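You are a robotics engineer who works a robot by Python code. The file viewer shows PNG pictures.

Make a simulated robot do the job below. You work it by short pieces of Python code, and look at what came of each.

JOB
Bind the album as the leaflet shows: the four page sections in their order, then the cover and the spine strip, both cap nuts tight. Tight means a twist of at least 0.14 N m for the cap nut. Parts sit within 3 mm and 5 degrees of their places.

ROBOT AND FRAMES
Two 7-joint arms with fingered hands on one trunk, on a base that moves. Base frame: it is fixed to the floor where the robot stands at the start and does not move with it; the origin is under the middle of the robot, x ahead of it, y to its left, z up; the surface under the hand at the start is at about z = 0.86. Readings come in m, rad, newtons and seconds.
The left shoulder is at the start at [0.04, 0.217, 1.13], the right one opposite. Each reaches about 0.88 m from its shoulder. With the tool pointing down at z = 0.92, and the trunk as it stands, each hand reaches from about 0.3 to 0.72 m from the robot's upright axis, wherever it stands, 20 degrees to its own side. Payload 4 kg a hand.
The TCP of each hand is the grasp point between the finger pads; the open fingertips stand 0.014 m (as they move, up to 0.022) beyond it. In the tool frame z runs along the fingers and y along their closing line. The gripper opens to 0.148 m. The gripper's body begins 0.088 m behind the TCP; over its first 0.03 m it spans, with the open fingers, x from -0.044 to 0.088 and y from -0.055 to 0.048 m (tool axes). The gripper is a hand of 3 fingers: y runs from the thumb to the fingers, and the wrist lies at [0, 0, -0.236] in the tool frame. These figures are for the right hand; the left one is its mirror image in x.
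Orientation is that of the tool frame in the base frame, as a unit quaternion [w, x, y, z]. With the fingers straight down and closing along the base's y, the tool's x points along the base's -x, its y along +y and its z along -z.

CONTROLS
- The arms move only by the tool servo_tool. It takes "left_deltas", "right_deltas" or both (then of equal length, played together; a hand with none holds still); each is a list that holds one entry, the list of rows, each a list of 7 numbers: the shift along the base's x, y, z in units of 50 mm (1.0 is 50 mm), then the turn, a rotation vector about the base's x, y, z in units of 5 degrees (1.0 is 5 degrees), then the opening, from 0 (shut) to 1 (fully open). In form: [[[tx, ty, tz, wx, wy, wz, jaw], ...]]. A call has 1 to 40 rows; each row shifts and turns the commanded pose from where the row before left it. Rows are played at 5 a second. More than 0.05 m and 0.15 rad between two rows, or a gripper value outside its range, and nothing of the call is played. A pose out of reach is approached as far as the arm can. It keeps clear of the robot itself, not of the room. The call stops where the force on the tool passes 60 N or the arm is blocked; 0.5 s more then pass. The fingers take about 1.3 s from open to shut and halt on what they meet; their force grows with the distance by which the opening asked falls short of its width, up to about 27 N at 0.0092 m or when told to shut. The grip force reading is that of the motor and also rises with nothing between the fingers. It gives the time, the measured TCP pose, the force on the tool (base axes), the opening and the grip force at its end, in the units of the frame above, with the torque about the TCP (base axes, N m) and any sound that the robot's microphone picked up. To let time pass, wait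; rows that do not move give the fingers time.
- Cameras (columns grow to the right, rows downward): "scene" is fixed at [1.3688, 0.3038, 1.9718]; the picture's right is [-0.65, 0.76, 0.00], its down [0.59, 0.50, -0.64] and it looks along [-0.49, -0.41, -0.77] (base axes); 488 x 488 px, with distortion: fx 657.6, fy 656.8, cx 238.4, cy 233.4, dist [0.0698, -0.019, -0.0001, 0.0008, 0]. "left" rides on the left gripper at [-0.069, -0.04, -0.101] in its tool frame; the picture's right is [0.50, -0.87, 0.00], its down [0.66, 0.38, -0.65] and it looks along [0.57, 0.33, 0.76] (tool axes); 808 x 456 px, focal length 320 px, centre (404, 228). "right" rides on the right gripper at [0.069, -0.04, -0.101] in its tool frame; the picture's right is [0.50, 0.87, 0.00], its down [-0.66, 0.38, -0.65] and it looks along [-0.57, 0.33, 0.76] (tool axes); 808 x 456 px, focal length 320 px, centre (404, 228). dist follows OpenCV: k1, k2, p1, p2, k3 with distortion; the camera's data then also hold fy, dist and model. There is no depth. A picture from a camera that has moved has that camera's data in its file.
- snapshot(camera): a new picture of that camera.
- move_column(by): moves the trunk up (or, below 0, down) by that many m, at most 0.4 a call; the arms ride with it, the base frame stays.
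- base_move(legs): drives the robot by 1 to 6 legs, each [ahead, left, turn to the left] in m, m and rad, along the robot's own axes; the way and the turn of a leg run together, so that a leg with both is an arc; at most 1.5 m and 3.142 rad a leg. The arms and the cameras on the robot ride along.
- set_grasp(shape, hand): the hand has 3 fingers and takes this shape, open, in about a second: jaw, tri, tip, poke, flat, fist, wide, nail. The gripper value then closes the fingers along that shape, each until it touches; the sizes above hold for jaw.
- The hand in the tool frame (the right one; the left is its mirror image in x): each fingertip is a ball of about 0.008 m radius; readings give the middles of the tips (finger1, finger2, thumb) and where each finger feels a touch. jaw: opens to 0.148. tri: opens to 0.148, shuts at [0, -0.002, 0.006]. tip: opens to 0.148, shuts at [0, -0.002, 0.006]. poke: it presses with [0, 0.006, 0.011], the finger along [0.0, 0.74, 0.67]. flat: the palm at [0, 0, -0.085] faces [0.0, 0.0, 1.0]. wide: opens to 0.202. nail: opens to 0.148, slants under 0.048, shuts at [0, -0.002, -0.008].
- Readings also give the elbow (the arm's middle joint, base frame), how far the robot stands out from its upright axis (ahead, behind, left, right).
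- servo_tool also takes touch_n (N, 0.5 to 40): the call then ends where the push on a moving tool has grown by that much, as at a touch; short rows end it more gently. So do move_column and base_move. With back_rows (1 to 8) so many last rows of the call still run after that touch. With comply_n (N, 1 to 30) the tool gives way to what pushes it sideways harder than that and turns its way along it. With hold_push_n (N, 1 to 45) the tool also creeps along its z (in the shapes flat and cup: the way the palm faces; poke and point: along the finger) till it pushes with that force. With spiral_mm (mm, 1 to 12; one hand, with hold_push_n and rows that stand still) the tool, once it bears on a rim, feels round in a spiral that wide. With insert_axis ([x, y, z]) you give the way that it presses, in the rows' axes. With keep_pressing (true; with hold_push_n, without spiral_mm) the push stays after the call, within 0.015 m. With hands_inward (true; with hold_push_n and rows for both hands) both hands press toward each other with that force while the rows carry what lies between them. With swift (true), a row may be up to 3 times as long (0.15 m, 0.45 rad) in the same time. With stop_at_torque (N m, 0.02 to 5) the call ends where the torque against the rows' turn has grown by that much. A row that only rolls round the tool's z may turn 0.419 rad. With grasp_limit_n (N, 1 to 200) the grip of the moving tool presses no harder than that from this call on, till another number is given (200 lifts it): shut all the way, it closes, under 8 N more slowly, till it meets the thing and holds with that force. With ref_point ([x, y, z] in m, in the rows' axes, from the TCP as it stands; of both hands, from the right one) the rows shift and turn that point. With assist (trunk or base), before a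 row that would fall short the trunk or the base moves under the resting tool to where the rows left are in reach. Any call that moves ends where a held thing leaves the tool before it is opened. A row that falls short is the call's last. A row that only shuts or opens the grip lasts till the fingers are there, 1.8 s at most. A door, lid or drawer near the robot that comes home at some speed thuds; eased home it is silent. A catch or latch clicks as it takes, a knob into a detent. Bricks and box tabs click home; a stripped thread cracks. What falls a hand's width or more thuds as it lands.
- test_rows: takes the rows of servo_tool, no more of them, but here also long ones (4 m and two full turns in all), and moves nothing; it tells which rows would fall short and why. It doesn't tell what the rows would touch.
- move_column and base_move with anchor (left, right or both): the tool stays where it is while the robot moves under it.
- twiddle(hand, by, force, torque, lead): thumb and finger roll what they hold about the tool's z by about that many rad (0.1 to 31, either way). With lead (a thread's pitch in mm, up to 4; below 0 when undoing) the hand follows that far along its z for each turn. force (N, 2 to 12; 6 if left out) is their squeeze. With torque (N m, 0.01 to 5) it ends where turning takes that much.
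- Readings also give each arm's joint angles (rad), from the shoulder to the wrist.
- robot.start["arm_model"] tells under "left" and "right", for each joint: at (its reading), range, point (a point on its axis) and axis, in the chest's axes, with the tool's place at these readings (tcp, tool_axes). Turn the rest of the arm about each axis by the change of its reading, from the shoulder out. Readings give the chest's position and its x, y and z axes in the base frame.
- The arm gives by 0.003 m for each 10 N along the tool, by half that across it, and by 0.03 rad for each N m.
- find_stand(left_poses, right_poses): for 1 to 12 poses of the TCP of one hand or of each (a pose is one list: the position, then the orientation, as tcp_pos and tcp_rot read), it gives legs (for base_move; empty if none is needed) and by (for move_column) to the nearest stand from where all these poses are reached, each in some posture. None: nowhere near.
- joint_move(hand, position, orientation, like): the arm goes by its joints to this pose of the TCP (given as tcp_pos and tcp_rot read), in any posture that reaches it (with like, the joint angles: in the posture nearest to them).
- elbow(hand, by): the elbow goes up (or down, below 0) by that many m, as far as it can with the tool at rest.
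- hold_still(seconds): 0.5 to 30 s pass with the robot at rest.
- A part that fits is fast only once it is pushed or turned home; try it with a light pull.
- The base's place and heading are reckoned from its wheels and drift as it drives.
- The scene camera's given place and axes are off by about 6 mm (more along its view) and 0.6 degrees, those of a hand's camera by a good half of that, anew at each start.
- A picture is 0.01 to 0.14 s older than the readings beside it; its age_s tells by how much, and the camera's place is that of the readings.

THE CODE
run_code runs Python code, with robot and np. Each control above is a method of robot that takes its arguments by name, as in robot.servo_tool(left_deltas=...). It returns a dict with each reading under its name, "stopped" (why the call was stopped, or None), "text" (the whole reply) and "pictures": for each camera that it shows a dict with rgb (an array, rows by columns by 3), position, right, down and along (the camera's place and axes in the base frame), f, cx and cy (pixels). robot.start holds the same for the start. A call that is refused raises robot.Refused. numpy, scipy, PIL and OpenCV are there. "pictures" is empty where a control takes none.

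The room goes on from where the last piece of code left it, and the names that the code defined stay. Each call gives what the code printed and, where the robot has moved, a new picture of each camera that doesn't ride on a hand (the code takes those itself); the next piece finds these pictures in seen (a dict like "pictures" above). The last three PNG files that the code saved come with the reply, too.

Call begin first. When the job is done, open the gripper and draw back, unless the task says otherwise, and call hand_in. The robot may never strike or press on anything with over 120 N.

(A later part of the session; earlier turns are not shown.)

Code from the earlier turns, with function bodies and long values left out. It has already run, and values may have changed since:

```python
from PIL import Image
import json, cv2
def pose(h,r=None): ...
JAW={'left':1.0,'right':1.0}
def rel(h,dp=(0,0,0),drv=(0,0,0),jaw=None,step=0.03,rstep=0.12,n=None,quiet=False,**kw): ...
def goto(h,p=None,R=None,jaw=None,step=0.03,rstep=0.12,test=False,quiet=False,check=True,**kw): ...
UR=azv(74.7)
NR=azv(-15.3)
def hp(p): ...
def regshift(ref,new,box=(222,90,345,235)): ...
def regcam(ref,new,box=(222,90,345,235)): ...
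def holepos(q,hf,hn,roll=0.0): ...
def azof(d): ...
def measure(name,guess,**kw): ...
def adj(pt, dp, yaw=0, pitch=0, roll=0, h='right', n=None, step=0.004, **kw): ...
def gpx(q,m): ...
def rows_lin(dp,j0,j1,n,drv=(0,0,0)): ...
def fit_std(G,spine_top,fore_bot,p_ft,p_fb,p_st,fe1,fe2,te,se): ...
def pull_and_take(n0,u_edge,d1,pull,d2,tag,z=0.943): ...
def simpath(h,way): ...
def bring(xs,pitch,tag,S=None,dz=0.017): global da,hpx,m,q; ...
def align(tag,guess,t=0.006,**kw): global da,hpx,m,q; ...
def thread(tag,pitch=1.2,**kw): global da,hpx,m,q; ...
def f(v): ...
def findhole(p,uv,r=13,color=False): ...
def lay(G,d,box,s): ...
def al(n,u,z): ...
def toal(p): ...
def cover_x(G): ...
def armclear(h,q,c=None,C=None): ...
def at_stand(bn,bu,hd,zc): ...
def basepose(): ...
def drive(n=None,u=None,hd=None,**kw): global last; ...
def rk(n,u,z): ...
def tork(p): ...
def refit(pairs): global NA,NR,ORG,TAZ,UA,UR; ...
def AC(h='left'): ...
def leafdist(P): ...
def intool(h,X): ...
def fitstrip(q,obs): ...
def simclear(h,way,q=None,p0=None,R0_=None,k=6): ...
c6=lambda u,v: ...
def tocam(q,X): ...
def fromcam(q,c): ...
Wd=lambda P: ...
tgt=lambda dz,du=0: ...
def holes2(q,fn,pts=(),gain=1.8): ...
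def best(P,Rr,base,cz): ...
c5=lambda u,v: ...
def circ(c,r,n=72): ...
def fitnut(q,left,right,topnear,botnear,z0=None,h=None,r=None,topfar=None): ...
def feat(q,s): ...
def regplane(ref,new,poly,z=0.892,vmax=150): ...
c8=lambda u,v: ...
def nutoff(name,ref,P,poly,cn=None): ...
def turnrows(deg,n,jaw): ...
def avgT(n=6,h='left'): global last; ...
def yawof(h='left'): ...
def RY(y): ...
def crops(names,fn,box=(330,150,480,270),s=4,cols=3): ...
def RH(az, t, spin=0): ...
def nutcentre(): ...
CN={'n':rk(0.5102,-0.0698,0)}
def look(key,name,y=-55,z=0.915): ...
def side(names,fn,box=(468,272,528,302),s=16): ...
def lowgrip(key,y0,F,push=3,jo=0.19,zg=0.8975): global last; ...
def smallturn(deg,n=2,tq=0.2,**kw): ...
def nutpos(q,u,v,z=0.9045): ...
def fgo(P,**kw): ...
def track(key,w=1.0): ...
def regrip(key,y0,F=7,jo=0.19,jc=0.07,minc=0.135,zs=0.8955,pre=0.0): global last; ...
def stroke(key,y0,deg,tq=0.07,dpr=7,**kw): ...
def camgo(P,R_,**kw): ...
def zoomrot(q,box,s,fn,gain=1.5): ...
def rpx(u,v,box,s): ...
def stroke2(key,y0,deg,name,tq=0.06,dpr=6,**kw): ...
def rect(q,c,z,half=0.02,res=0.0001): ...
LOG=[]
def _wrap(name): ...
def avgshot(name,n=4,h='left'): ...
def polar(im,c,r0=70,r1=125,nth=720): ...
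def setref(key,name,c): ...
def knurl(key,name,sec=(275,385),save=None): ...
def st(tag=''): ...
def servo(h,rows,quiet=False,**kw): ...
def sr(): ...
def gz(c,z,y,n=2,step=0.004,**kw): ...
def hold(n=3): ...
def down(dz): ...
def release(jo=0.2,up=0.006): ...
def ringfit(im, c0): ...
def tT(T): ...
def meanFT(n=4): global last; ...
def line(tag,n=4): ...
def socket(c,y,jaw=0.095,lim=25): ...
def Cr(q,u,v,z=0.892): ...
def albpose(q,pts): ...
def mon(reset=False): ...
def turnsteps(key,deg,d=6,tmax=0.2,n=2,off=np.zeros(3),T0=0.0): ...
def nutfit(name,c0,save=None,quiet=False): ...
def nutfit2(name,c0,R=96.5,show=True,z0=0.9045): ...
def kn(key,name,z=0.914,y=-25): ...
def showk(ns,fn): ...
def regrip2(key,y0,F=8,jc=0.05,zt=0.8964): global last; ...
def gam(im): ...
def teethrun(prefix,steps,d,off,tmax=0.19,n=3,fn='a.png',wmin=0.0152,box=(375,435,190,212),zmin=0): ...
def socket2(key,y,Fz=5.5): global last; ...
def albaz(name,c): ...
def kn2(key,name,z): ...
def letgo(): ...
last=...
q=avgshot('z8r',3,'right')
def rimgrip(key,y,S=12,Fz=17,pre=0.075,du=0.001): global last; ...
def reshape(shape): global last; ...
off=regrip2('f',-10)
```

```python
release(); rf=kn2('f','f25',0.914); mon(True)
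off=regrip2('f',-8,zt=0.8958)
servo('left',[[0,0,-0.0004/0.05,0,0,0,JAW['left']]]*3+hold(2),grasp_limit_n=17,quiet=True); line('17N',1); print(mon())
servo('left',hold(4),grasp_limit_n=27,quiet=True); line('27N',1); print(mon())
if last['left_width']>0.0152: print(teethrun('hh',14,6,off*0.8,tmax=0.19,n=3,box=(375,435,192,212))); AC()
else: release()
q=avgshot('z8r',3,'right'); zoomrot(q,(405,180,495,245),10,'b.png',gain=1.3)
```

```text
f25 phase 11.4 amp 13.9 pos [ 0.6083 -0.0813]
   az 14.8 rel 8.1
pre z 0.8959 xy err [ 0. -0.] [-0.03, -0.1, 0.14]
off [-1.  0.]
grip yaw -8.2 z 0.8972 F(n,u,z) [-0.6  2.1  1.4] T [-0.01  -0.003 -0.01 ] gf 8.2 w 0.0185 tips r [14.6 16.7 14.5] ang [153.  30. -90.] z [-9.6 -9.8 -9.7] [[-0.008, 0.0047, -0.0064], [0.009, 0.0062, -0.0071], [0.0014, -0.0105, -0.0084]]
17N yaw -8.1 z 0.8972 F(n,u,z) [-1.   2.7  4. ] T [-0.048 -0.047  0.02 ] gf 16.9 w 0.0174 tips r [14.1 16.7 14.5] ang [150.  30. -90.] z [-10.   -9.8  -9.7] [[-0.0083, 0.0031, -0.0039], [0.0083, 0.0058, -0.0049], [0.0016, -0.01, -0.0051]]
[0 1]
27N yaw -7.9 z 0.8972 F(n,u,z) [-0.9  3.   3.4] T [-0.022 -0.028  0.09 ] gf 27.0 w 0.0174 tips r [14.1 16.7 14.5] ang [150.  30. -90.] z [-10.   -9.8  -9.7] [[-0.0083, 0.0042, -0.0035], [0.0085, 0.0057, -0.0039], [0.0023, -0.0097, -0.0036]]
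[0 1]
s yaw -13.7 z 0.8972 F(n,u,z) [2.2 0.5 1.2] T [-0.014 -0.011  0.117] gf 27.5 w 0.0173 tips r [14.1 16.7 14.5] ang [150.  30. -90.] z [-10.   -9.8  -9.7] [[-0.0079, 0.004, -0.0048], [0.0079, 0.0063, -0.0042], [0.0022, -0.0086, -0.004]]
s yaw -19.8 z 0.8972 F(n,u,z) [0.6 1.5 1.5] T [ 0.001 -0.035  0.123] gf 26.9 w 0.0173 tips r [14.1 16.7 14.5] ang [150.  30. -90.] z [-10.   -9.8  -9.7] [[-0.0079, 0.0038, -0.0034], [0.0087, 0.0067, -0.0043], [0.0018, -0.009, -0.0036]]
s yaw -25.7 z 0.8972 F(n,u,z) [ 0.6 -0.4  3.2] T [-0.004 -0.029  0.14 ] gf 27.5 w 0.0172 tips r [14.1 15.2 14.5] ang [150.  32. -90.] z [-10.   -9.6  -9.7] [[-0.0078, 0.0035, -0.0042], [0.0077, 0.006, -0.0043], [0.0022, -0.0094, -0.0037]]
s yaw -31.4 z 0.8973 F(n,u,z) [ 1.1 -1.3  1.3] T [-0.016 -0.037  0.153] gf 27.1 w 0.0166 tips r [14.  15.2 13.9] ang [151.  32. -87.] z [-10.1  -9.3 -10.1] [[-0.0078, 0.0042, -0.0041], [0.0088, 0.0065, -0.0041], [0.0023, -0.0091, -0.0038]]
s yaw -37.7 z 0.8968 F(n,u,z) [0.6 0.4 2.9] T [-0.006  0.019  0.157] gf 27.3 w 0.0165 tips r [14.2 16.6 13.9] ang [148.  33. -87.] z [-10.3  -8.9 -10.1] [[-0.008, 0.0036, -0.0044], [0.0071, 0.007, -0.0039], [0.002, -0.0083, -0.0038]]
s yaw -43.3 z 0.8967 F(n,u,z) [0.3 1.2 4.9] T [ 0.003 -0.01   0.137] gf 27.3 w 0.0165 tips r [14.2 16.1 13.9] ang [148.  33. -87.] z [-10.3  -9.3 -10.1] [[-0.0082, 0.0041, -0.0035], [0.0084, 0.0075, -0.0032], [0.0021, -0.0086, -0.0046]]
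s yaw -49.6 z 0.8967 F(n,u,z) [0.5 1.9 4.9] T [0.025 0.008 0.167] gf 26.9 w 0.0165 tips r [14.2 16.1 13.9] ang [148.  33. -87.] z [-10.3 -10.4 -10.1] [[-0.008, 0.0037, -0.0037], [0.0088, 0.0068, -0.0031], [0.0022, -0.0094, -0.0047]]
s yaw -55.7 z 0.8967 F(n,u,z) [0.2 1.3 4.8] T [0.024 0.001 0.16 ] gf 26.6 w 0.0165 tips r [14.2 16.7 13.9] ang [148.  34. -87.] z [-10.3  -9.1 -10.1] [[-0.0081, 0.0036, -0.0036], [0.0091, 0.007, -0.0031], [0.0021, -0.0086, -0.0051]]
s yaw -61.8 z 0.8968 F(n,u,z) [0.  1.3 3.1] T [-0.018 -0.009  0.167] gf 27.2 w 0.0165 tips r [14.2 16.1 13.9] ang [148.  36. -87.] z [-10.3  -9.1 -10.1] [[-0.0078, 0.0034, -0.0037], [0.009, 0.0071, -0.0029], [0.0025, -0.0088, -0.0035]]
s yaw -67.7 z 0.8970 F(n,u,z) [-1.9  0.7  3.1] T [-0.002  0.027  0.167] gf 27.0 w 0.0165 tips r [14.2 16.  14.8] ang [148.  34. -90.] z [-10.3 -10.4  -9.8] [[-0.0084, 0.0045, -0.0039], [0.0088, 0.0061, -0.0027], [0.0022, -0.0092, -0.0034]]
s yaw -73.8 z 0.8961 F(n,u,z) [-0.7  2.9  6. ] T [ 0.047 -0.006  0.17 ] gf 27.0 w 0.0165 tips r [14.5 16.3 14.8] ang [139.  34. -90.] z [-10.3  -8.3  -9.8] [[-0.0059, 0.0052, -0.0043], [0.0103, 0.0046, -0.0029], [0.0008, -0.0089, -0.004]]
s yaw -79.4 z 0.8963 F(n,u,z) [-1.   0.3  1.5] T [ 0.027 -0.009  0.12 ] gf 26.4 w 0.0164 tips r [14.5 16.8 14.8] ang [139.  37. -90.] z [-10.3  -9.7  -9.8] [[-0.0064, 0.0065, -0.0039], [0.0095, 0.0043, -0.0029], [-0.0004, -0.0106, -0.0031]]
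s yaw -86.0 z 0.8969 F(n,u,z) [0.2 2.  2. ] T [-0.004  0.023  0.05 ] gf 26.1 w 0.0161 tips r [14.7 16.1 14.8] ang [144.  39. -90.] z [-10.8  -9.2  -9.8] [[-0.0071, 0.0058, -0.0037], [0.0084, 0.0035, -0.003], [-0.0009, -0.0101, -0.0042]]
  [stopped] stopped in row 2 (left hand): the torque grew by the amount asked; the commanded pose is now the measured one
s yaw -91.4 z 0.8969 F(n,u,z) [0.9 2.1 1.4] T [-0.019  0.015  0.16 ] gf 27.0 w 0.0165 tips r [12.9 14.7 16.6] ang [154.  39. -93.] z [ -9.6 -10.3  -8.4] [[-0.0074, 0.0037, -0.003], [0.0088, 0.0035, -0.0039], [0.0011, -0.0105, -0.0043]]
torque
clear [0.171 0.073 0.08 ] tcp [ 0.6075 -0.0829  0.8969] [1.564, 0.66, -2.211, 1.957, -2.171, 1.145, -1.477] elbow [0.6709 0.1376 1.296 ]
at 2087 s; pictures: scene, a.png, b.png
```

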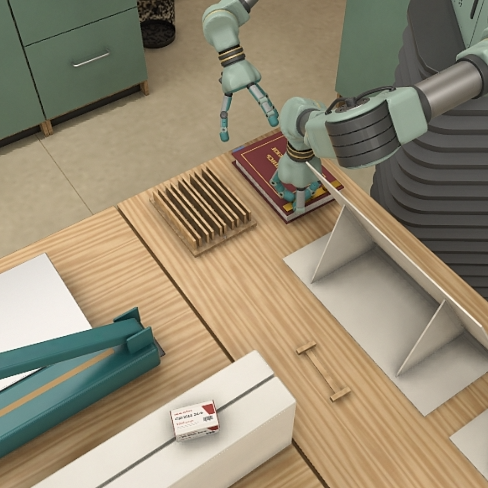

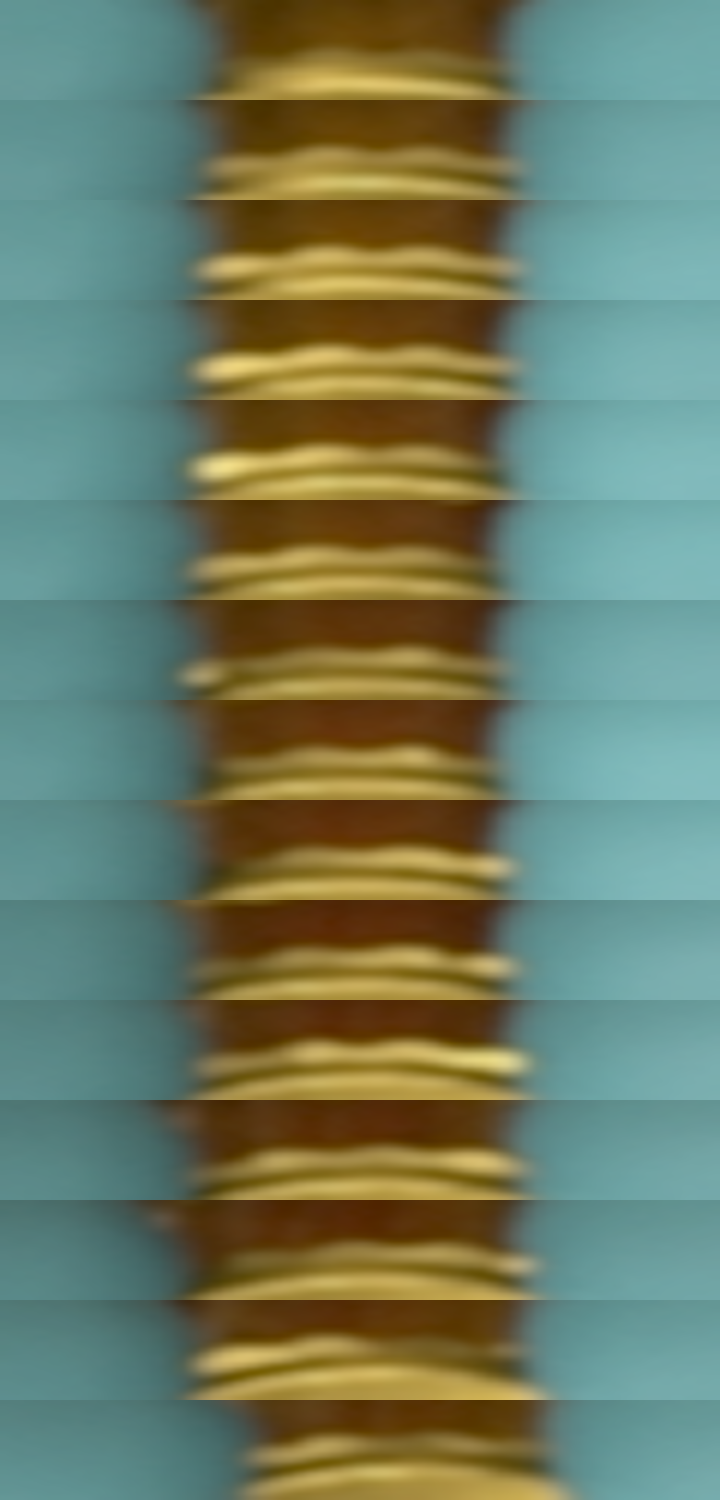

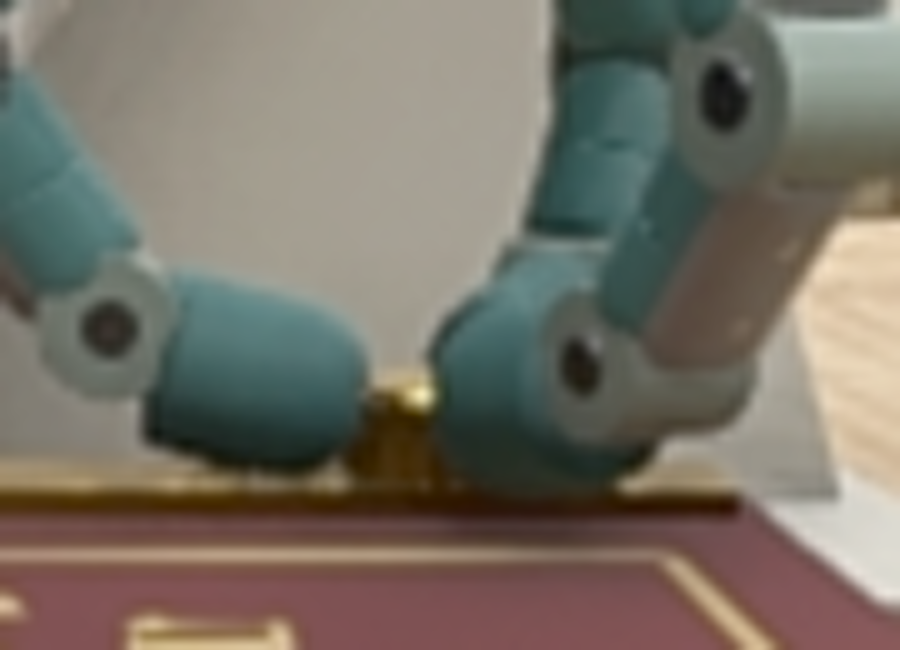

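```python
release(); rf=kn('f','f26',0.914); mon(True)
def nailstroke(key,name,steps,y0=-8,tmax=0.2):
    off=regrip2(key,y0,zt=0.8958)
    servo('left',[[0,0,-0.0004/0.05,0,0,0,JAW['left']]]*3+hold(2),grasp_limit_n=17,quiet=True); line('17N',1); print(mon())
    servo('left',hold(4),grasp_limit_n=27,quiet=True); line('27N',1); print(mon())
    if last['left_width']>0.0152: print(teethrun(name,steps,6,off*0.8,tmax=tmax,n=4,box=(375,435,192,212))); AC()
    else: release()
nailstroke('f','ii',9)
```

```text
f26 phase 14.2 amp 12.3 pos [ 0.6087 -0.081 ]
pre z 0.8949 xy err [-0.  0.] [0.02, 0.05, 0.16]
off [-1. -0.]
grip yaw -8.0 z 0.8959 F(n,u,z) [-0.6  1.1  0.4] T [0.019 0.006 0.01 ] gf 5.6 w 0.0176 tips r [15.8 15.7 16.2] ang [146.  29. -90.] z [-8.7 -9.4 -9.2] [[-0.0086, 0.0047, -0.0084], [0.0082, 0.0058, -0.0082], [0.0016, -0.0097, -0.0081]]
17N yaw -8.0 z 0.8953 F(n,u,z) [-1.2  0.5  3.4] T [-0.013 -0.025  0.06 ] gf 16.5 w 0.0172 tips r [14.4 15.7 15.6] ang [144.  29. -91.] z [-10.4  -9.4  -9.2] [[-0.0079, 0.004, -0.0054], [0.0093, 0.0057, -0.0071], [0.0015, -0.0097, -0.0062]]
[0 0]
27N yaw -7.9 z 0.8968 F(n,u,z) [-1.6 -0.3  2.9] T [-0.035 -0.022  0.09 ] gf 26.7 w 0.0170 tips r [14.4 15.7 14.7] ang [144.  29. -90.] z [-10.4  -9.4 -10.7] [[-0.0082, 0.0048, -0.0039], [0.0088, 0.0058, -0.0045], [0.0021, -0.0103, -0.0046]]
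[0 0]
s yaw -13.6 z 0.8969 F(n,u,z) [-1.6  0.4  3.3] T [-0.017  0.01   0.165] gf 26.9 w 0.0167 tips r [13.6 15.4 15.6] ang [145.  27. -95.] z [-10.2  -8.5  -9.9] [[-0.0076, 0.0035, -0.0044], [0.0089, 0.0049, -0.0056], [0.0014, -0.0101, -0.0046]]
s yaw -19.5 z 0.8968 F(n,u,z) [-1.6  0.3  5.8] T [-0.012 -0.02   0.19 ] gf 26.7 w 0.0167 tips r [14.6 16.3 15.6] ang [145.  32. -95.] z [-10.3  -9.1  -9.9] [[-0.0083, 0.004, -0.0042], [0.0092, 0.0056, -0.0046], [0.0008, -0.0102, -0.0045]]
s yaw -25.3 z 0.8969 F(n,u,z) [-1.7  0.2  3.3] T [-0.032 -0.005  0.212] gf 26.6 w 0.0167 tips r [14.6 15.6 15.6] ang [145.  31. -95.] z [-10.3  -8.7  -9.9] [[-0.008, 0.0039, -0.0039], [0.0091, 0.0051, -0.0048], [0.0014, -0.0103, -0.0049]]
torque
clear [0.167 0.071 0.079] tcp [ 0.6078 -0.0814  0.8969] [1.541, 0.663, -2.196, 1.948, -2.185, 1.162, -0.335] elbow [0.6706 0.1407 1.2943]
at 2114 s; pictures: scene, a.png
```

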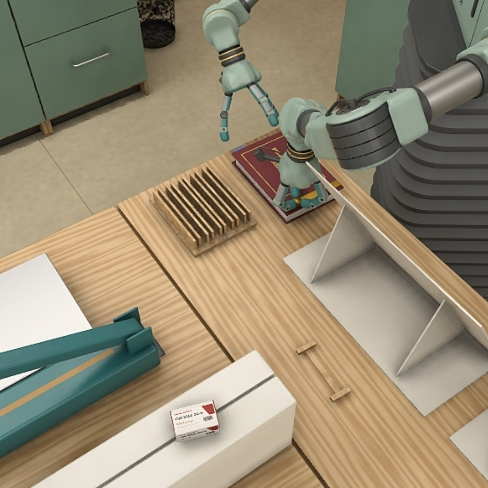

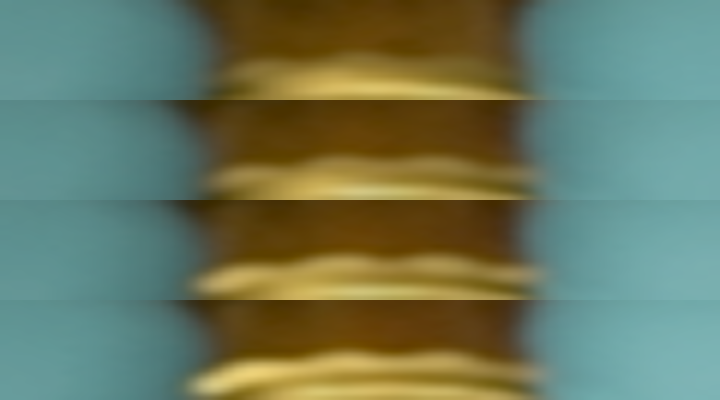

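```python
line('hold',6)
release(); rf=kn('f','f27',0.914)
CN['n']=CN['f']-0.0805*NR
gz(CN['f'],0.925,-25,n=1,step=0.006); gz(CN['n'],0.925,-25,n=1,step=0.015)
rn=kn2('n','n12',0.914); mon(True)
nailstroke('n','jj',4,tmax=0.175)
```

```text
hold yaw -25.3 z 0.8969 F(n,u,z) [-1.9  0.5  3.5] T [-0.017 -0.023  0.205] gf 27.2 w 0.0167 tips r [14.6 15.6 15.6] ang [145.  31. -95.] z [-10.3  -8.7  -9.9] [[-0.008, 0.0039, -0.0035], [0.0086, 0.0053, -0.0052], [0.0008, -0.0102, -0.0043]]
f27 phase 11.1 amp 20.3 pos [ 0.6095 -0.0808]
n12 phase 4.8 amp 18.4 pos [ 0.5303 -0.0804]
   az -1.6 rel 3.2
pre z 0.8953 xy err [0. 1.] [-0.45, 0.16, 0.29]
off [-3.  0.]
grip yaw -8.6 z 0.8955 F(n,u,z) [-1.6  2.5  1.5] T [-0.022 -0.028  0.04 ] gf 8.2 w 0.0192 tips r [14.2 17.6 14.8] ang [149.  29. -92.] z [-10.6  -9.3 -10.1] [[-0.0054, 0.0052, -0.0073], [0.0111, 0.0053, -0.0064], [0.0019, -0.0107, -0.0078]]
17N yaw -8.6 z 0.8953 F(n,u,z) [-1.   0.9  3.4] T [-0.015  0.048  0.   ] gf 17.5 w 0.0187 tips r [13.  17.6 14.8] ang [147.  29. -92.] z [-10.2  -9.3 -10.1] [[-0.0065, 0.0052, -0.0055], [0.0109, 0.0039, -0.0045], [0.0019, -0.0098, -0.005]]
[1 1]
27N yaw -8.6 z 0.8953 F(n,u,z) [-1.2  0.7  3.3] T [ 0.016  0.016 -0.02 ] gf 27.6 w 0.0184 tips r [13.  17.7 14.8] ang [147.  30. -92.] z [-10.2 -10.7 -10.1] [[-0.006, 0.0058, -0.0046], [0.0106, 0.0039, -0.0039], [0.0019, -0.0108, -0.0038]]
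[1 1]
s yaw -14.4 z 0.8954 F(n,u,z) [ 0.9 -2.   1.2] T [ 0.005 -0.017  0.01 ] gf 26.8 w 0.0180 tips r [13.  16.4 14.8] ang [147.  27. -92.] z [-10.2  -8.9 -10.1] [[-0.0048, 0.0058, -0.0055], [0.011, 0.0037, -0.0038], [0.0007, -0.01, -0.0045]]
s yaw -20.3 z 0.8953 F(n,u,z) [-0.5 -0.7  3.3] T [-0.012  0.012  0.095] gf 27.3 w 0.0174 tips r [13.5 16.4 14.8] ang [143.  33. -92.] z [-10.6  -9.8 -10.1] [[-0.0049, 0.0067, -0.0052], [0.0108, 0.0044, -0.0037], [0.0018, -0.0102, -0.0045]]
s yaw -26.0 z 0.8953 F(n,u,z) [-1.3 -0.3  3.9] T [0.001 0.006 0.108] gf 27.5 w 0.0176 tips r [13.5 16.4 14.8] ang [143.  33. -92.] z [-10.6  -9.8 -10.1] [[-0.005, 0.0067, -0.0043], [0.0106, 0.0048, -0.005], [0.0013, -0.0102, -0.0042]]
s yaw -31.9 z 0.8954 F(n,u,z) [-2.1 -0.2  3.4] T [-0.005  0.014  0.125] gf 27.1 w 0.0179 tips r [13.5 16.4 14.8] ang [143.  33. -92.] z [-10.6  -9.8 -10.1] [[-0.0053, 0.0053, -0.0046], [0.0094, 0.0047, -0.0043], [0.0009, -0.0098, -0.0043]]
done
clear [0.16  0.11  0.078] tcp [ 0.5295 -0.0812  0.8954] [1.545, 0.567, -2.241, 2.173, -2.37, 1.229, -0.112] elbow [0.6671 0.1053 1.2872]
at 2148 s; pictures: scene, a.png
```

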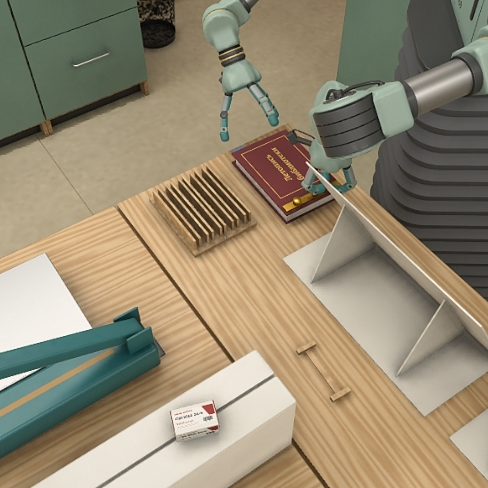

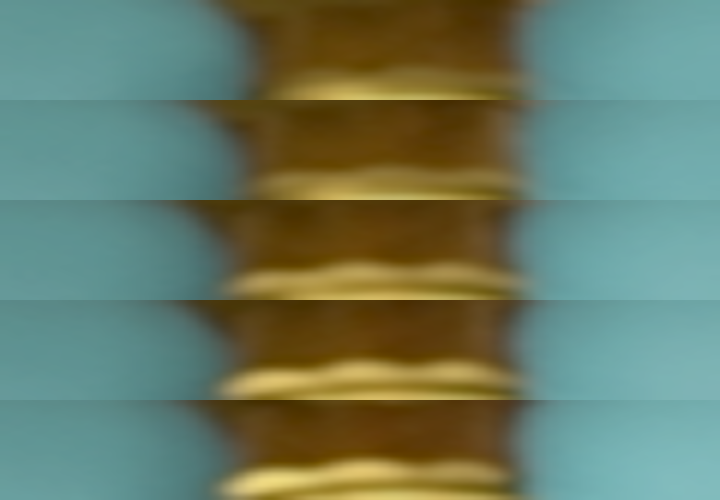

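```python
offn=np.zeros(3); c=nutcentre()
if c is not None: offn=pose('left')[1].apply(c)*[1,1,0]
print(teethrun('kk',10,6,offn*0.8,tmax=0.195,n=4,box=(375,435,192,214))); AC()
```

```text
s yaw -38.0 z 0.8971 F(n,u,z) [-0.7  1.3  4.2] T [-0.004  0.028  0.105] gf 26.6 w 0.0174 tips r [13.  16.4 14.8] ang [146.  33. -92.] z [-10.7  -9.8 -10.1] [[-0.0063, 0.0051, -0.0051], [0.0111, 0.004, -0.0037], [0.002, -0.0099, -0.0045]]
s yaw -44.4 z 0.8971 F(n,u,z) [-1.9  0.4  3.7] T [0.003 0.024 0.122] gf 26.9 w 0.0176 tips r [12.8 17.  14.8] ang [152.  33. -92.] z [-11.4  -8.9 -10.1] [[-0.0061, 0.0043, -0.0049], [0.0098, 0.0036, -0.0044], [0.0007, -0.01, -0.0044]]
s yaw -50.1 z 0.8971 F(n,u,z) [-0.1 -0.3  6.2] T [0.029 0.017 0.125] gf 27.3 w 0.0177 tips r [12.6 16.9 14.8] ang [147.  34. -92.] z [-10.6 -10.2 -10.1] [[-0.0057, 0.0042, -0.0058], [0.0099, 0.0048, -0.0044], [0.0005, -0.0102, -0.0047]]
s yaw -56.3 z 0.8970 F(n,u,z) [-0.9  2.2  6.3] T [0.018 0.027 0.14 ] gf 26.8 w 0.0176 tips r [12.6 16.6 14.8] ang [147.  32. -92.] z [-10.6  -9.4 -10.1] [[-0.006, 0.0038, -0.0046], [0.0096, 0.0044, -0.0034], [0.0026, -0.0099, -0.0051]]
s yaw -61.9 z 0.8961 F(n,u,z) [0.6 0.9 4. ] T [0.014 0.031 0.15 ] gf 27.3 w 0.0176 tips r [12.6 16.6 14.8] ang [147.  34. -92.] z [-10.6  -9.  -10.1] [[-0.0064, 0.0038, -0.0049], [0.0091, 0.0054, -0.0044], [0.0025, -0.0099, -0.004]]
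s yaw -67.9 z 0.8961 F(n,u,z) [-0.4 -0.9  3.7] T [0.016 0.024 0.167] gf 27.4 w 0.0176 tips r [12.6 16.6 14.8] ang [147.  34. -92.] z [-10.6  -9.  -10.1] [[-0.0065, 0.0037, -0.0052], [0.0091, 0.0059, -0.0033], [0.0019, -0.0102, -0.0038]]
s yaw -74.1 z 0.8961 F(n,u,z) [-0.4 -0.6  4.1] T [0.01  0.027 0.172] gf 26.6 w 0.0172 tips r [12.6 16.6 14.8] ang [147.  34. -92.] z [-10.6  -9.  -10.1] [[-0.0061, 0.003, -0.0053], [0.0097, 0.0061, -0.0041], [0.0032, -0.0098, -0.005]]
s yaw -79.9 z 0.8961 F(n,u,z) [-1.7  0.3  4.8] T [0.012 0.02  0.19 ] gf 27.1 w 0.0173 tips r [12.6 16.6 14.8] ang [147.  34. -92.] z [-10.6  -9.  -10.1] [[-0.0056, 0.0032, -0.0052], [0.0099, 0.0063, -0.0038], [0.0031, -0.01, -0.0043]]
s yaw -85.9 z 0.8961 F(n,u,z) [-1.5  2.6  7.5] T [ 0.066 -0.018  0.25 ] gf 26.7 w 0.0173 tips r [11.7 16.9 14.8] ang [143.  29. -92.] z [-11.1  -9.  -10.1] [[-0.006, 0.0026, -0.0048], [0.0094, 0.0049, -0.0037], [0.004, -0.0098, -0.0031]]
torque
clear [0.168 0.112 0.081] tcp [ 0.528  -0.0833  0.8961] [1.58, 0.546, -2.283, 2.176, -2.351, 1.176, -1.012] elbow [0.6668 0.1013 1.2974]
at 2175 s; pictures: scene, a.png
```

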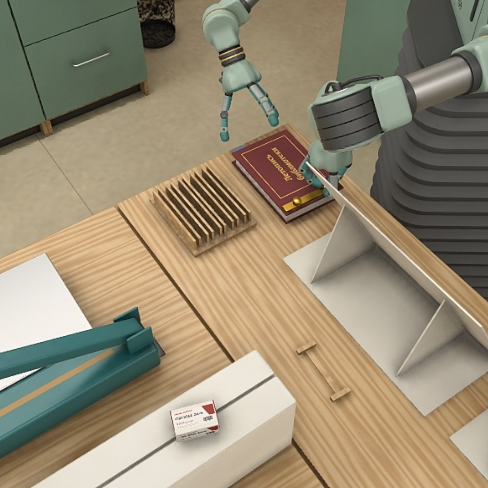

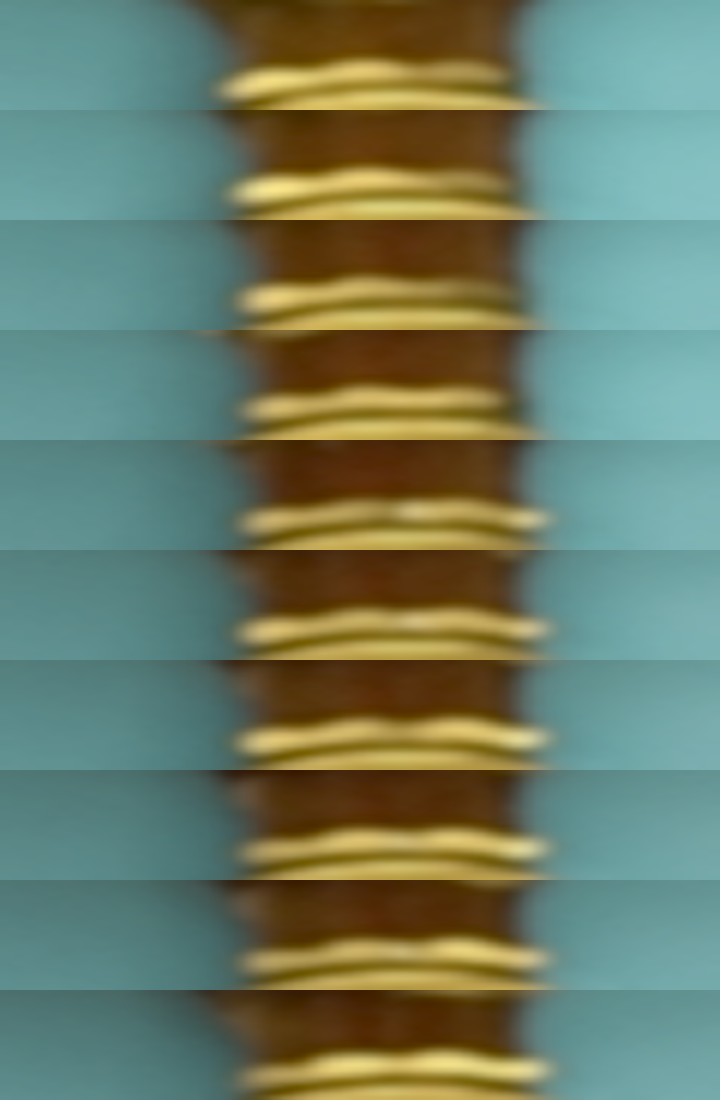

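```python
line('hold',4); print(LOG)
release(); rn=kn2('n','n13',0.914)
CN['f']=CN['n']+0.0795*(np.cos(np.radians(-1.6))*NR+np.sin(np.radians(-1.6))*UR)
gz(CN['n'],0.925,-25,n=1,step=0.006); gz(CN['f'],0.925,-25,n=1,step=0.015)
if armclear('left',np.array(last['left_joint angles']))[0]<0.15: last=robot.elbow(hand='left',by=0.04)
rf=kn('f','f28',0.914); mon(True)
nailstroke('f','ll',6,tmax=0.185)
```

```text
hold yaw -85.9 z 0.8960 F(n,u,z) [-1.5  2.7  7.4] T [ 0.058 -0.015  0.272] gf 27.1 w 0.0173 tips r [11.7 17.6 14.8] ang [143.  33. -92.] z [-11.1  -8.9 -10.1] [[-0.0062, 0.0029, -0.0056], [0.01, 0.0054, -0.0037], [0.0036, -0.0101, -0.0036]]
[]
n13 phase 11.7 amp 14.8 pos [ 0.5301 -0.0807]
   az -1.7 rel 10.0
f28 phase 10.5 amp 14.3 pos [ 0.6096 -0.0819]
pre z 0.8950 xy err [ 0. -0.] [-0.22, -0.27, -0.11]
off [-0.  0.]
grip yaw -8.2 z 0.8972 F(n,u,z) [-1.6  2.2  0.9] T [ 0.019 -0.025  0.02 ] gf 7.5 w 0.0187 tips r [15.4 16.1 15.8] ang [151.  28. -89.] z [-9.5 -9.2 -9.8] [[-0.0065, 0.0046, -0.007], [0.009, 0.0047, -0.0078], [-0.0004, -0.0092, -0.008]]
17N yaw -8.2 z 0.8970 F(n,u,z) [-0.5  2.8  5.4] T [-0.    -0.063 -0.05 ] gf 17.0 w 0.0178 tips r [15.4 16.1 15.8] ang [151.  28. -89.] z [-9.5 -9.2 -9.8] [[-0.007, 0.0058, -0.0049], [0.0103, 0.0035, -0.005], [-0.001, -0.0092, -0.0059]]
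[1 1]
27N yaw -8.3 z 0.8955 F(n,u,z) [-0.5  2.   5.1] T [-0.003 -0.022 -0.09 ] gf 27.0 w 0.0172 tips r [15.6 16.1 13.7] ang [145.  28. -92.] z [-9.6 -9.2 -9.1] [[-0.0074, 0.0063, -0.0045], [0.0104, 0.0042, -0.0045], [-0.0007, -0.0091, -0.0056]]
[0 1]
s yaw -13.9 z 0.8955 F(n,u,z) [-0.2 -0.   3. ] T [-0.02   0.02   0.095] gf 27.0 w 0.0172 tips r [14.7 16.5 13.7] ang [146.  30. -92.] z [-9.3 -9.2 -9.1] [[-0.0069, 0.0054, -0.0038], [0.0089, 0.0047, -0.0042], [0.0011, -0.0097, -0.0044]]
s yaw -19.7 z 0.8956 F(n,u,z) [-0.6 -0.3  2.9] T [0.002 0.001 0.178] gf 27.2 w 0.0166 tips r [14.7 16.5 13.7] ang [146.  30. -92.] z [-9.3 -9.2 -9.1] [[-0.006, 0.0054, -0.004], [0.0083, 0.0066, -0.0045], [0.0017, -0.0088, -0.0048]]
s yaw -25.8 z 0.8956 F(n,u,z) [-1.2  1.   3.8] T [-0.007 -0.002  0.19 ] gf 26.9 w 0.0167 tips r [14.7 15.9 13.7] ang [146.  37. -92.] z [-9.3 -8.5 -9.1] [[-0.0067, 0.0054, -0.0034], [0.0086, 0.0068, -0.0035], [0.0013, -0.0088, -0.0048]]
torque
clear [0.139 0.066 0.08 ] tcp [ 0.6083 -0.0832  0.8956] [1.433, 0.712, -2.025, 1.943, -2.264, 1.314, -0.443] elbow [0.6667 0.1562 1.2649]
at 2206 s; pictures: scene, a.png
```

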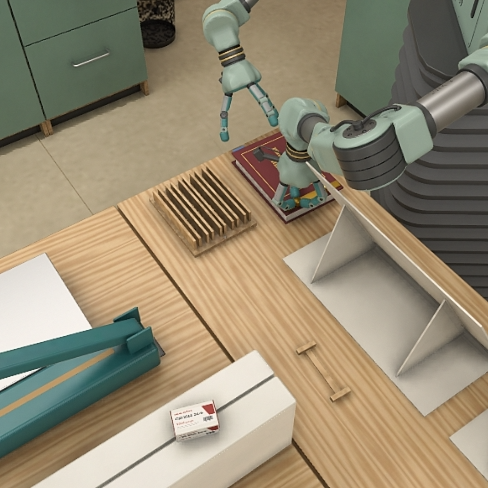

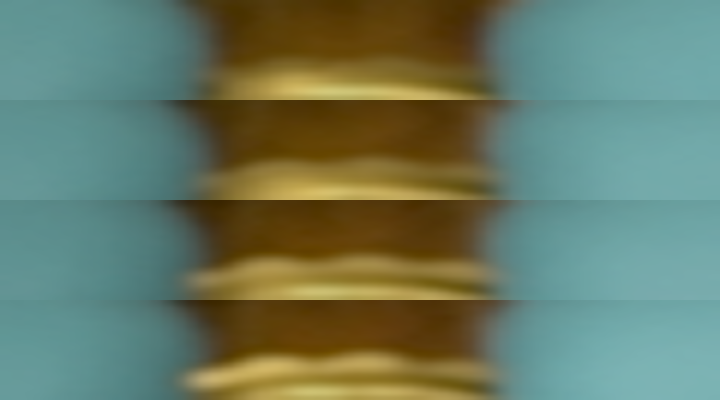

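```python
c=nutcentre(); offn=np.zeros(3) if c is None else pose('left')[1].apply(c)*[1,1,0]
print(teethrun('mm',2,5,offn*0.8,tmax=0.205,n=6,box=(375,435,192,214),fn='b.png'))
release(); rf=kn('f','f29',0.914)
gz(CN['f'],0.925,-25,n=1,step=0.006); gz(CN['n'],0.925,-25,n=1,step=0.015)
rn=kn2('n','n14',0.914); mon(True)
nailstroke('n','nn',7,tmax=0.18); print(LOG)
```

```text
s yaw -30.9 z 0.8957 F(n,u,z) [-1.1  1.   3.2] T [-0.018  0.012  0.183] gf 27.1 w 0.0166 tips r [14.7 15.9 13.7] ang [146.  37. -92.] z [-9.3 -8.5 -9.1] [[-0.0085, 0.0053, -0.0049], [0.0098, 0.0072, -0.004], [0.0006, -0.0093, -0.0041]]
s yaw -35.6 z 0.8957 F(n,u,z) [-1.2  1.3  3.4] T [-0.016  0.021  0.17 ] gf 26.6 w 0.0166 tips r [14.7 15.9 13.7] ang [146.  37. -92.] z [-9.3 -8.5 -9.1] [[-0.0075, 0.0035, -0.0045], [0.0082, 0.0066, -0.0042], [0.0019, -0.0097, -0.0052]]
done
f29 phase 12.4 amp 13.9 pos [ 0.6099 -0.0825]
n14 phase 11.6 amp 14.0 pos [ 0.5303 -0.0821]
   az -1.9 rel 9.7
pre z 0.8957 xy err [0. 1.] [0.04, -0.07, 0.03]
off [-2.  0.]
grip yaw -7.9 z 0.8968 F(n,u,z) [-1.6  2.   1. ] T [-0.016 -0.016  0.04 ] gf 7.7 w 0.0188 tips r [14.  17.4 15.6] ang [151.  29. -90.] z [-11.1  -8.8  -9.4] [[-0.0054, 0.0048, -0.0078], [0.0109, 0.005, -0.0079], [0.0023, -0.01, -0.0079]]
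17N yaw -8.0 z 0.8966 F(n,u,z) [-2.1  2.7  2.9] T [-0.016 -0.016 -0.02 ] gf 17.4 w 0.0180 tips r [14.  17.1 15.6] ang [151.  31. -90.] z [-11.1  -8.5  -9.4] [[-0.0066, 0.0058, -0.0054], [0.0113, 0.0053, -0.0048], [0.0028, -0.0094, -0.0049]]
[1 1]
27N yaw -8.0 z 0.8968 F(n,u,z) [-1.6  3.   3. ] T [-0.032 -0.031 -0.03 ] gf 27.1 w 0.0179 tips r [14.1 17.6 14.1] ang [143.  30. -89.] z [-11.1  -9.6 -10.2] [[-0.0058, 0.0063, -0.0049], [0.0113, 0.0043, -0.0038], [0.0013, -0.0091, -0.0042]]
[1 1]
s yaw -14.1 z 0.8967 F(n,u,z) [-0.5  3.5  2.9] T [-0.016  0.034  0.022] gf 27.5 w 0.0174 tips r [13.7 16.8 14.1] ang [146.  28. -89.] z [-11.   -8.8 -10.2] [[-0.0049, 0.0068, -0.0039], [0.0109, 0.0051, -0.0044], [0.0016, -0.0079, -0.0052]]
s yaw -19.9 z 0.8962 F(n,u,z) [-1.3  1.6  3.1] T [-0.044 -0.012  0.103] gf 27.2 w 0.0174 tips r [14.4 17.3 14.1] ang [141.  33. -89.] z [-11.4  -8.7 -10.2] [[-0.0049, 0.0075, -0.0052], [0.0099, 0.0047, -0.0039], [-0.0001, -0.0087, -0.0056]]
  [stopped] stopped in row 2 (left hand): the torque grew by the amount asked; the commanded pose is now the measured one
s yaw -23.3 z 0.8961 F(n,u,z) [-0.9  1.4  1.2] T [-0.021  0.017  0.28 ] gf 26.6 w 0.0170 tips r [13.6 17.2 14.1] ang [141.  31. -89.] z [-11.3  -9.5 -10.2] [[-0.0065, 0.0032, -0.004], [0.0104, 0.0067, -0.004], [0.0033, -0.0089, -0.004]]
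torque
clear [0.161 0.109 0.08 ] tcp [ 0.5303 -0.0813  0.8961] [1.541, 0.574, -2.231, 2.159, -2.342, 1.218, 0.012] elbow [0.6701 0.1092 1.2829]
[]
at 2244 s; pictures: scene, b.png, a.png
```

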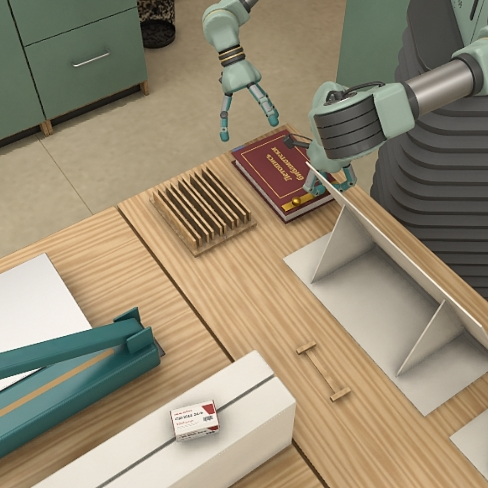

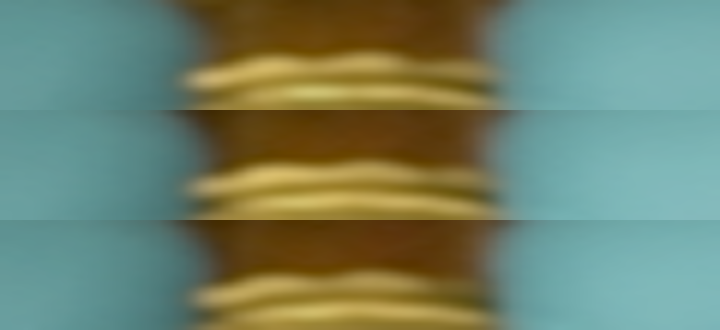

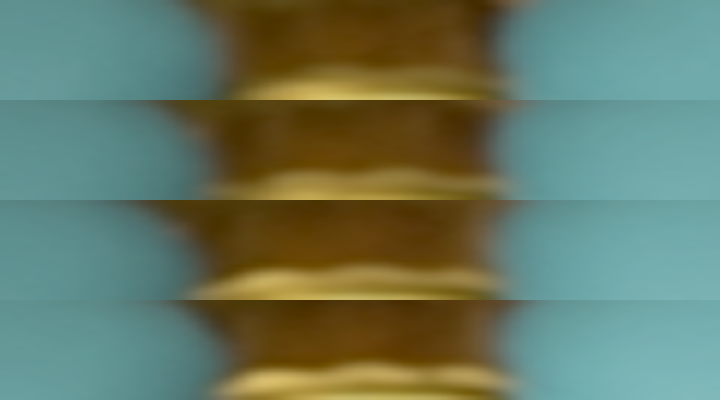

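```python
release(); rn=kn2('n','n15',0.914)
gz(CN['n'],0.925,-25,n=1,step=0.006); gz(CN['f'],0.925,-25,n=1,step=0.015)
if armclear('left',np.array(last['left_joint angles']))[0]<0.16: last=robot.elbow(hand='left',by=0.04)
rf=kn('f','f30',0.914); mon(True)
nailstroke('f','oo',11,tmax=0.21); print(LOG)
```

```text
n15 phase 12.0 amp 18.5 pos [ 0.5304 -0.0815]
   az -2.1 rel 9.9
f30 phase 13.4 amp 20.2 pos [ 0.6113 -0.0826]
pre z 0.8958 xy err [-0. -1.] [0.02, 0.28, -0.18]
off [-1.  0.]
grip yaw -8.0 z 0.8966 F(n,u,z) [-1.8  2.   1.9] T [ 0.022 -0.003 -0.02 ] gf 7.9 w 0.0190 tips r [13.9 16.2 15.1] ang [151.  31. -90.] z [-10.9  -9.8 -10.2] [[-0.0075, 0.0037, -0.0069], [0.009, 0.006, -0.0066], [-0.0007, -0.0089, -0.0081]]
17N yaw -7.9 z 0.8966 F(n,u,z) [-1.1  2.1  5.8] T [-0.013 -0.025  0.06 ] gf 17.0 w 0.0184 tips r [13.9 16.2 15.1] ang [151.  31. -90.] z [-10.9  -9.8 -10.2] [[-0.0085, 0.0053, -0.0051], [0.0091, 0.0063, -0.0039], [0.0024, -0.0091, -0.005]]
[1 1]
27N yaw -8.0 z 0.8965 F(n,u,z) [-0.8  1.9  5.5] T [ 0.003 -0.01   0.13 ] gf 26.9 w 0.0180 tips r [13.9 16.2 15.1] ang [151.  31. -90.] z [-10.9  -9.8 -10.2] [[-0.0083, 0.0034, -0.004], [0.009, 0.0064, -0.0042], [0.003, -0.009, -0.0044]]
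[1 1]
s yaw -13.9 z 0.8961 F(n,u,z) [-0.9  3.   3.5] T [-0.004  0.004  0.178] gf 26.9 w 0.0173 tips r [14.5 17.1 15.1] ang [148.  28. -90.] z [-10.8  -8.6 -10.2] [[-0.007, 0.0034, -0.0044], [0.0097, 0.0065, -0.0037], [0.002, -0.009, -0.0039]]
s yaw -19.8 z 0.8963 F(n,u,z) [-1.   1.8  4.2] T [ 0.015 -0.014  0.205] gf 26.7 w 0.0171 tips r [14.4 15.4 15.1] ang [143.  35. -90.] z [-10.3  -9.2 -10.2] [[-0.0071, 0.0054, -0.004], [0.01, 0.0049, -0.0031], [0.0012, -0.0084, -0.0035]]
s yaw -25.6 z 0.8976 F(n,u,z) [-0.8  2.3  5.5] T [0.022 0.028 0.135] gf 27.1 w 0.0176 tips r [14.  15.4 15.1] ang [150.  35. -90.] z [ -9.7  -9.2 -10.2] [[-0.0078, 0.0058, -0.0043], [0.0102, 0.0048, -0.0029], [0.0002, -0.0099, -0.0041]]
s yaw -32.0 z 0.8976 F(n,u,z) [-0.8  2.6  5.9] T [-0.016  0.008  0.075] gf 27.0 w 0.0177 tips r [14.  17.1 15.1] ang [150.  33. -90.] z [ -9.7  -8.9 -10.2] [[-0.0057, 0.0064, -0.0038], [0.0101, 0.0039, -0.0028], [0.0005, -0.0091, -0.0044]]
s yaw -37.5 z 0.8976 F(n,u,z) [1.  2.2 5.8] T [-0.022  0.011  0.205] gf 27.1 w 0.0171 tips r [14.1 16.3 15.1] ang [145.  31. -90.] z [-10.4  -9.6 -10.2] [[-0.0076, 0.0042, -0.0049], [0.0094, 0.0049, -0.0037], [0.0018, -0.0084, -0.0038]]
s yaw -43.6 z 0.8977 F(n,u,z) [1.3 2.  6.7] T [-0.007  0.006  0.245] gf 26.8 w 0.0171 tips r [14.1 16.3 15.1] ang [145.  31. -90.] z [-10.4  -9.6 -10.2] [[-0.0074, 0.0038, -0.0039], [0.0089, 0.0063, -0.0037], [0.0022, -0.0092, -0.0038]]
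torque
clear [0.169 0.073 0.08 ] tcp [ 0.6091 -0.0846  0.8977] [1.56, 0.663, -2.203, 1.95, -2.171, 1.147, -0.653] elbow [0.6685 0.1398 1.2949]
[]
at 2278 s; pictures: scene, a.png
```

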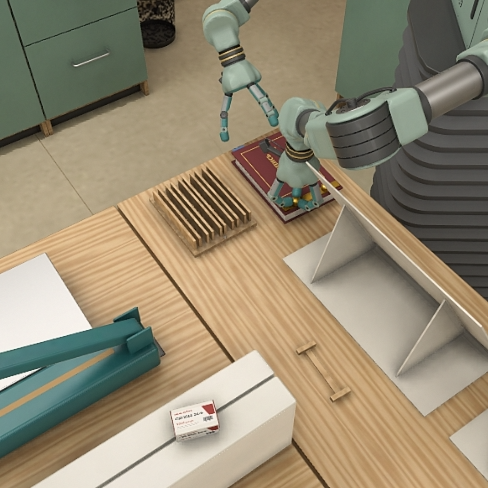

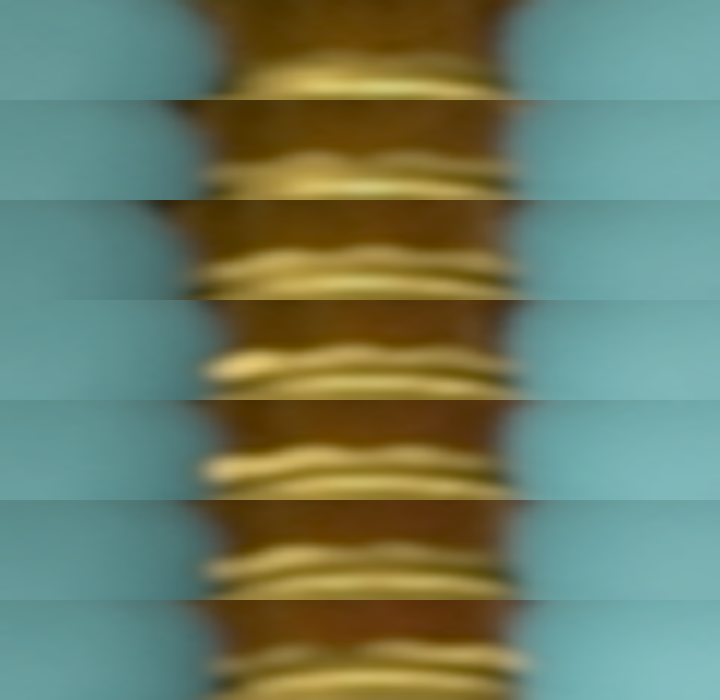

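```python
release(); rf=kn('f','f31',0.914)
rel('left',(0,0,0.05),step=0.015,quiet=True)
goto('left',rk(0.50,-0.09,0.99),RY(-25),quiet=True); AC()
s=robot.snapshot(camera='scene')['pictures']['scene']; s0=robot.start['pictures']['scene']
Image.fromarray(np.hstack([cv2.resize(x['rgb'][90:290,130:390],None,fx=3,fy=3,interpolation=cv2.INTER_CUBIC) for x in (s0,s)])).save('a.png')
Image.fromarray(np.hstack([s0['rgb'],s['rgb']])).resize((1464,732),Image.BICUBIC).save('b.png')
q=avgshot('fin_r',3,'right'); zoomrot(q,(220,200,620,380),4,'c.png',gain=1.3)
```

```text
f31 phase 4.0 amp 19.6 pos [ 0.6125 -0.0848]
clear [0.204 0.176 0.122] tcp [ 0.4991 -0.0916  0.988 ] [1.653, 0.569, -2.042, 2.347, -2.255, 1.457, -0.005] elbow [0.6643 0.1026 1.3294]
at 2285 s; pictures: scene, a.png, b.png, c.png
```

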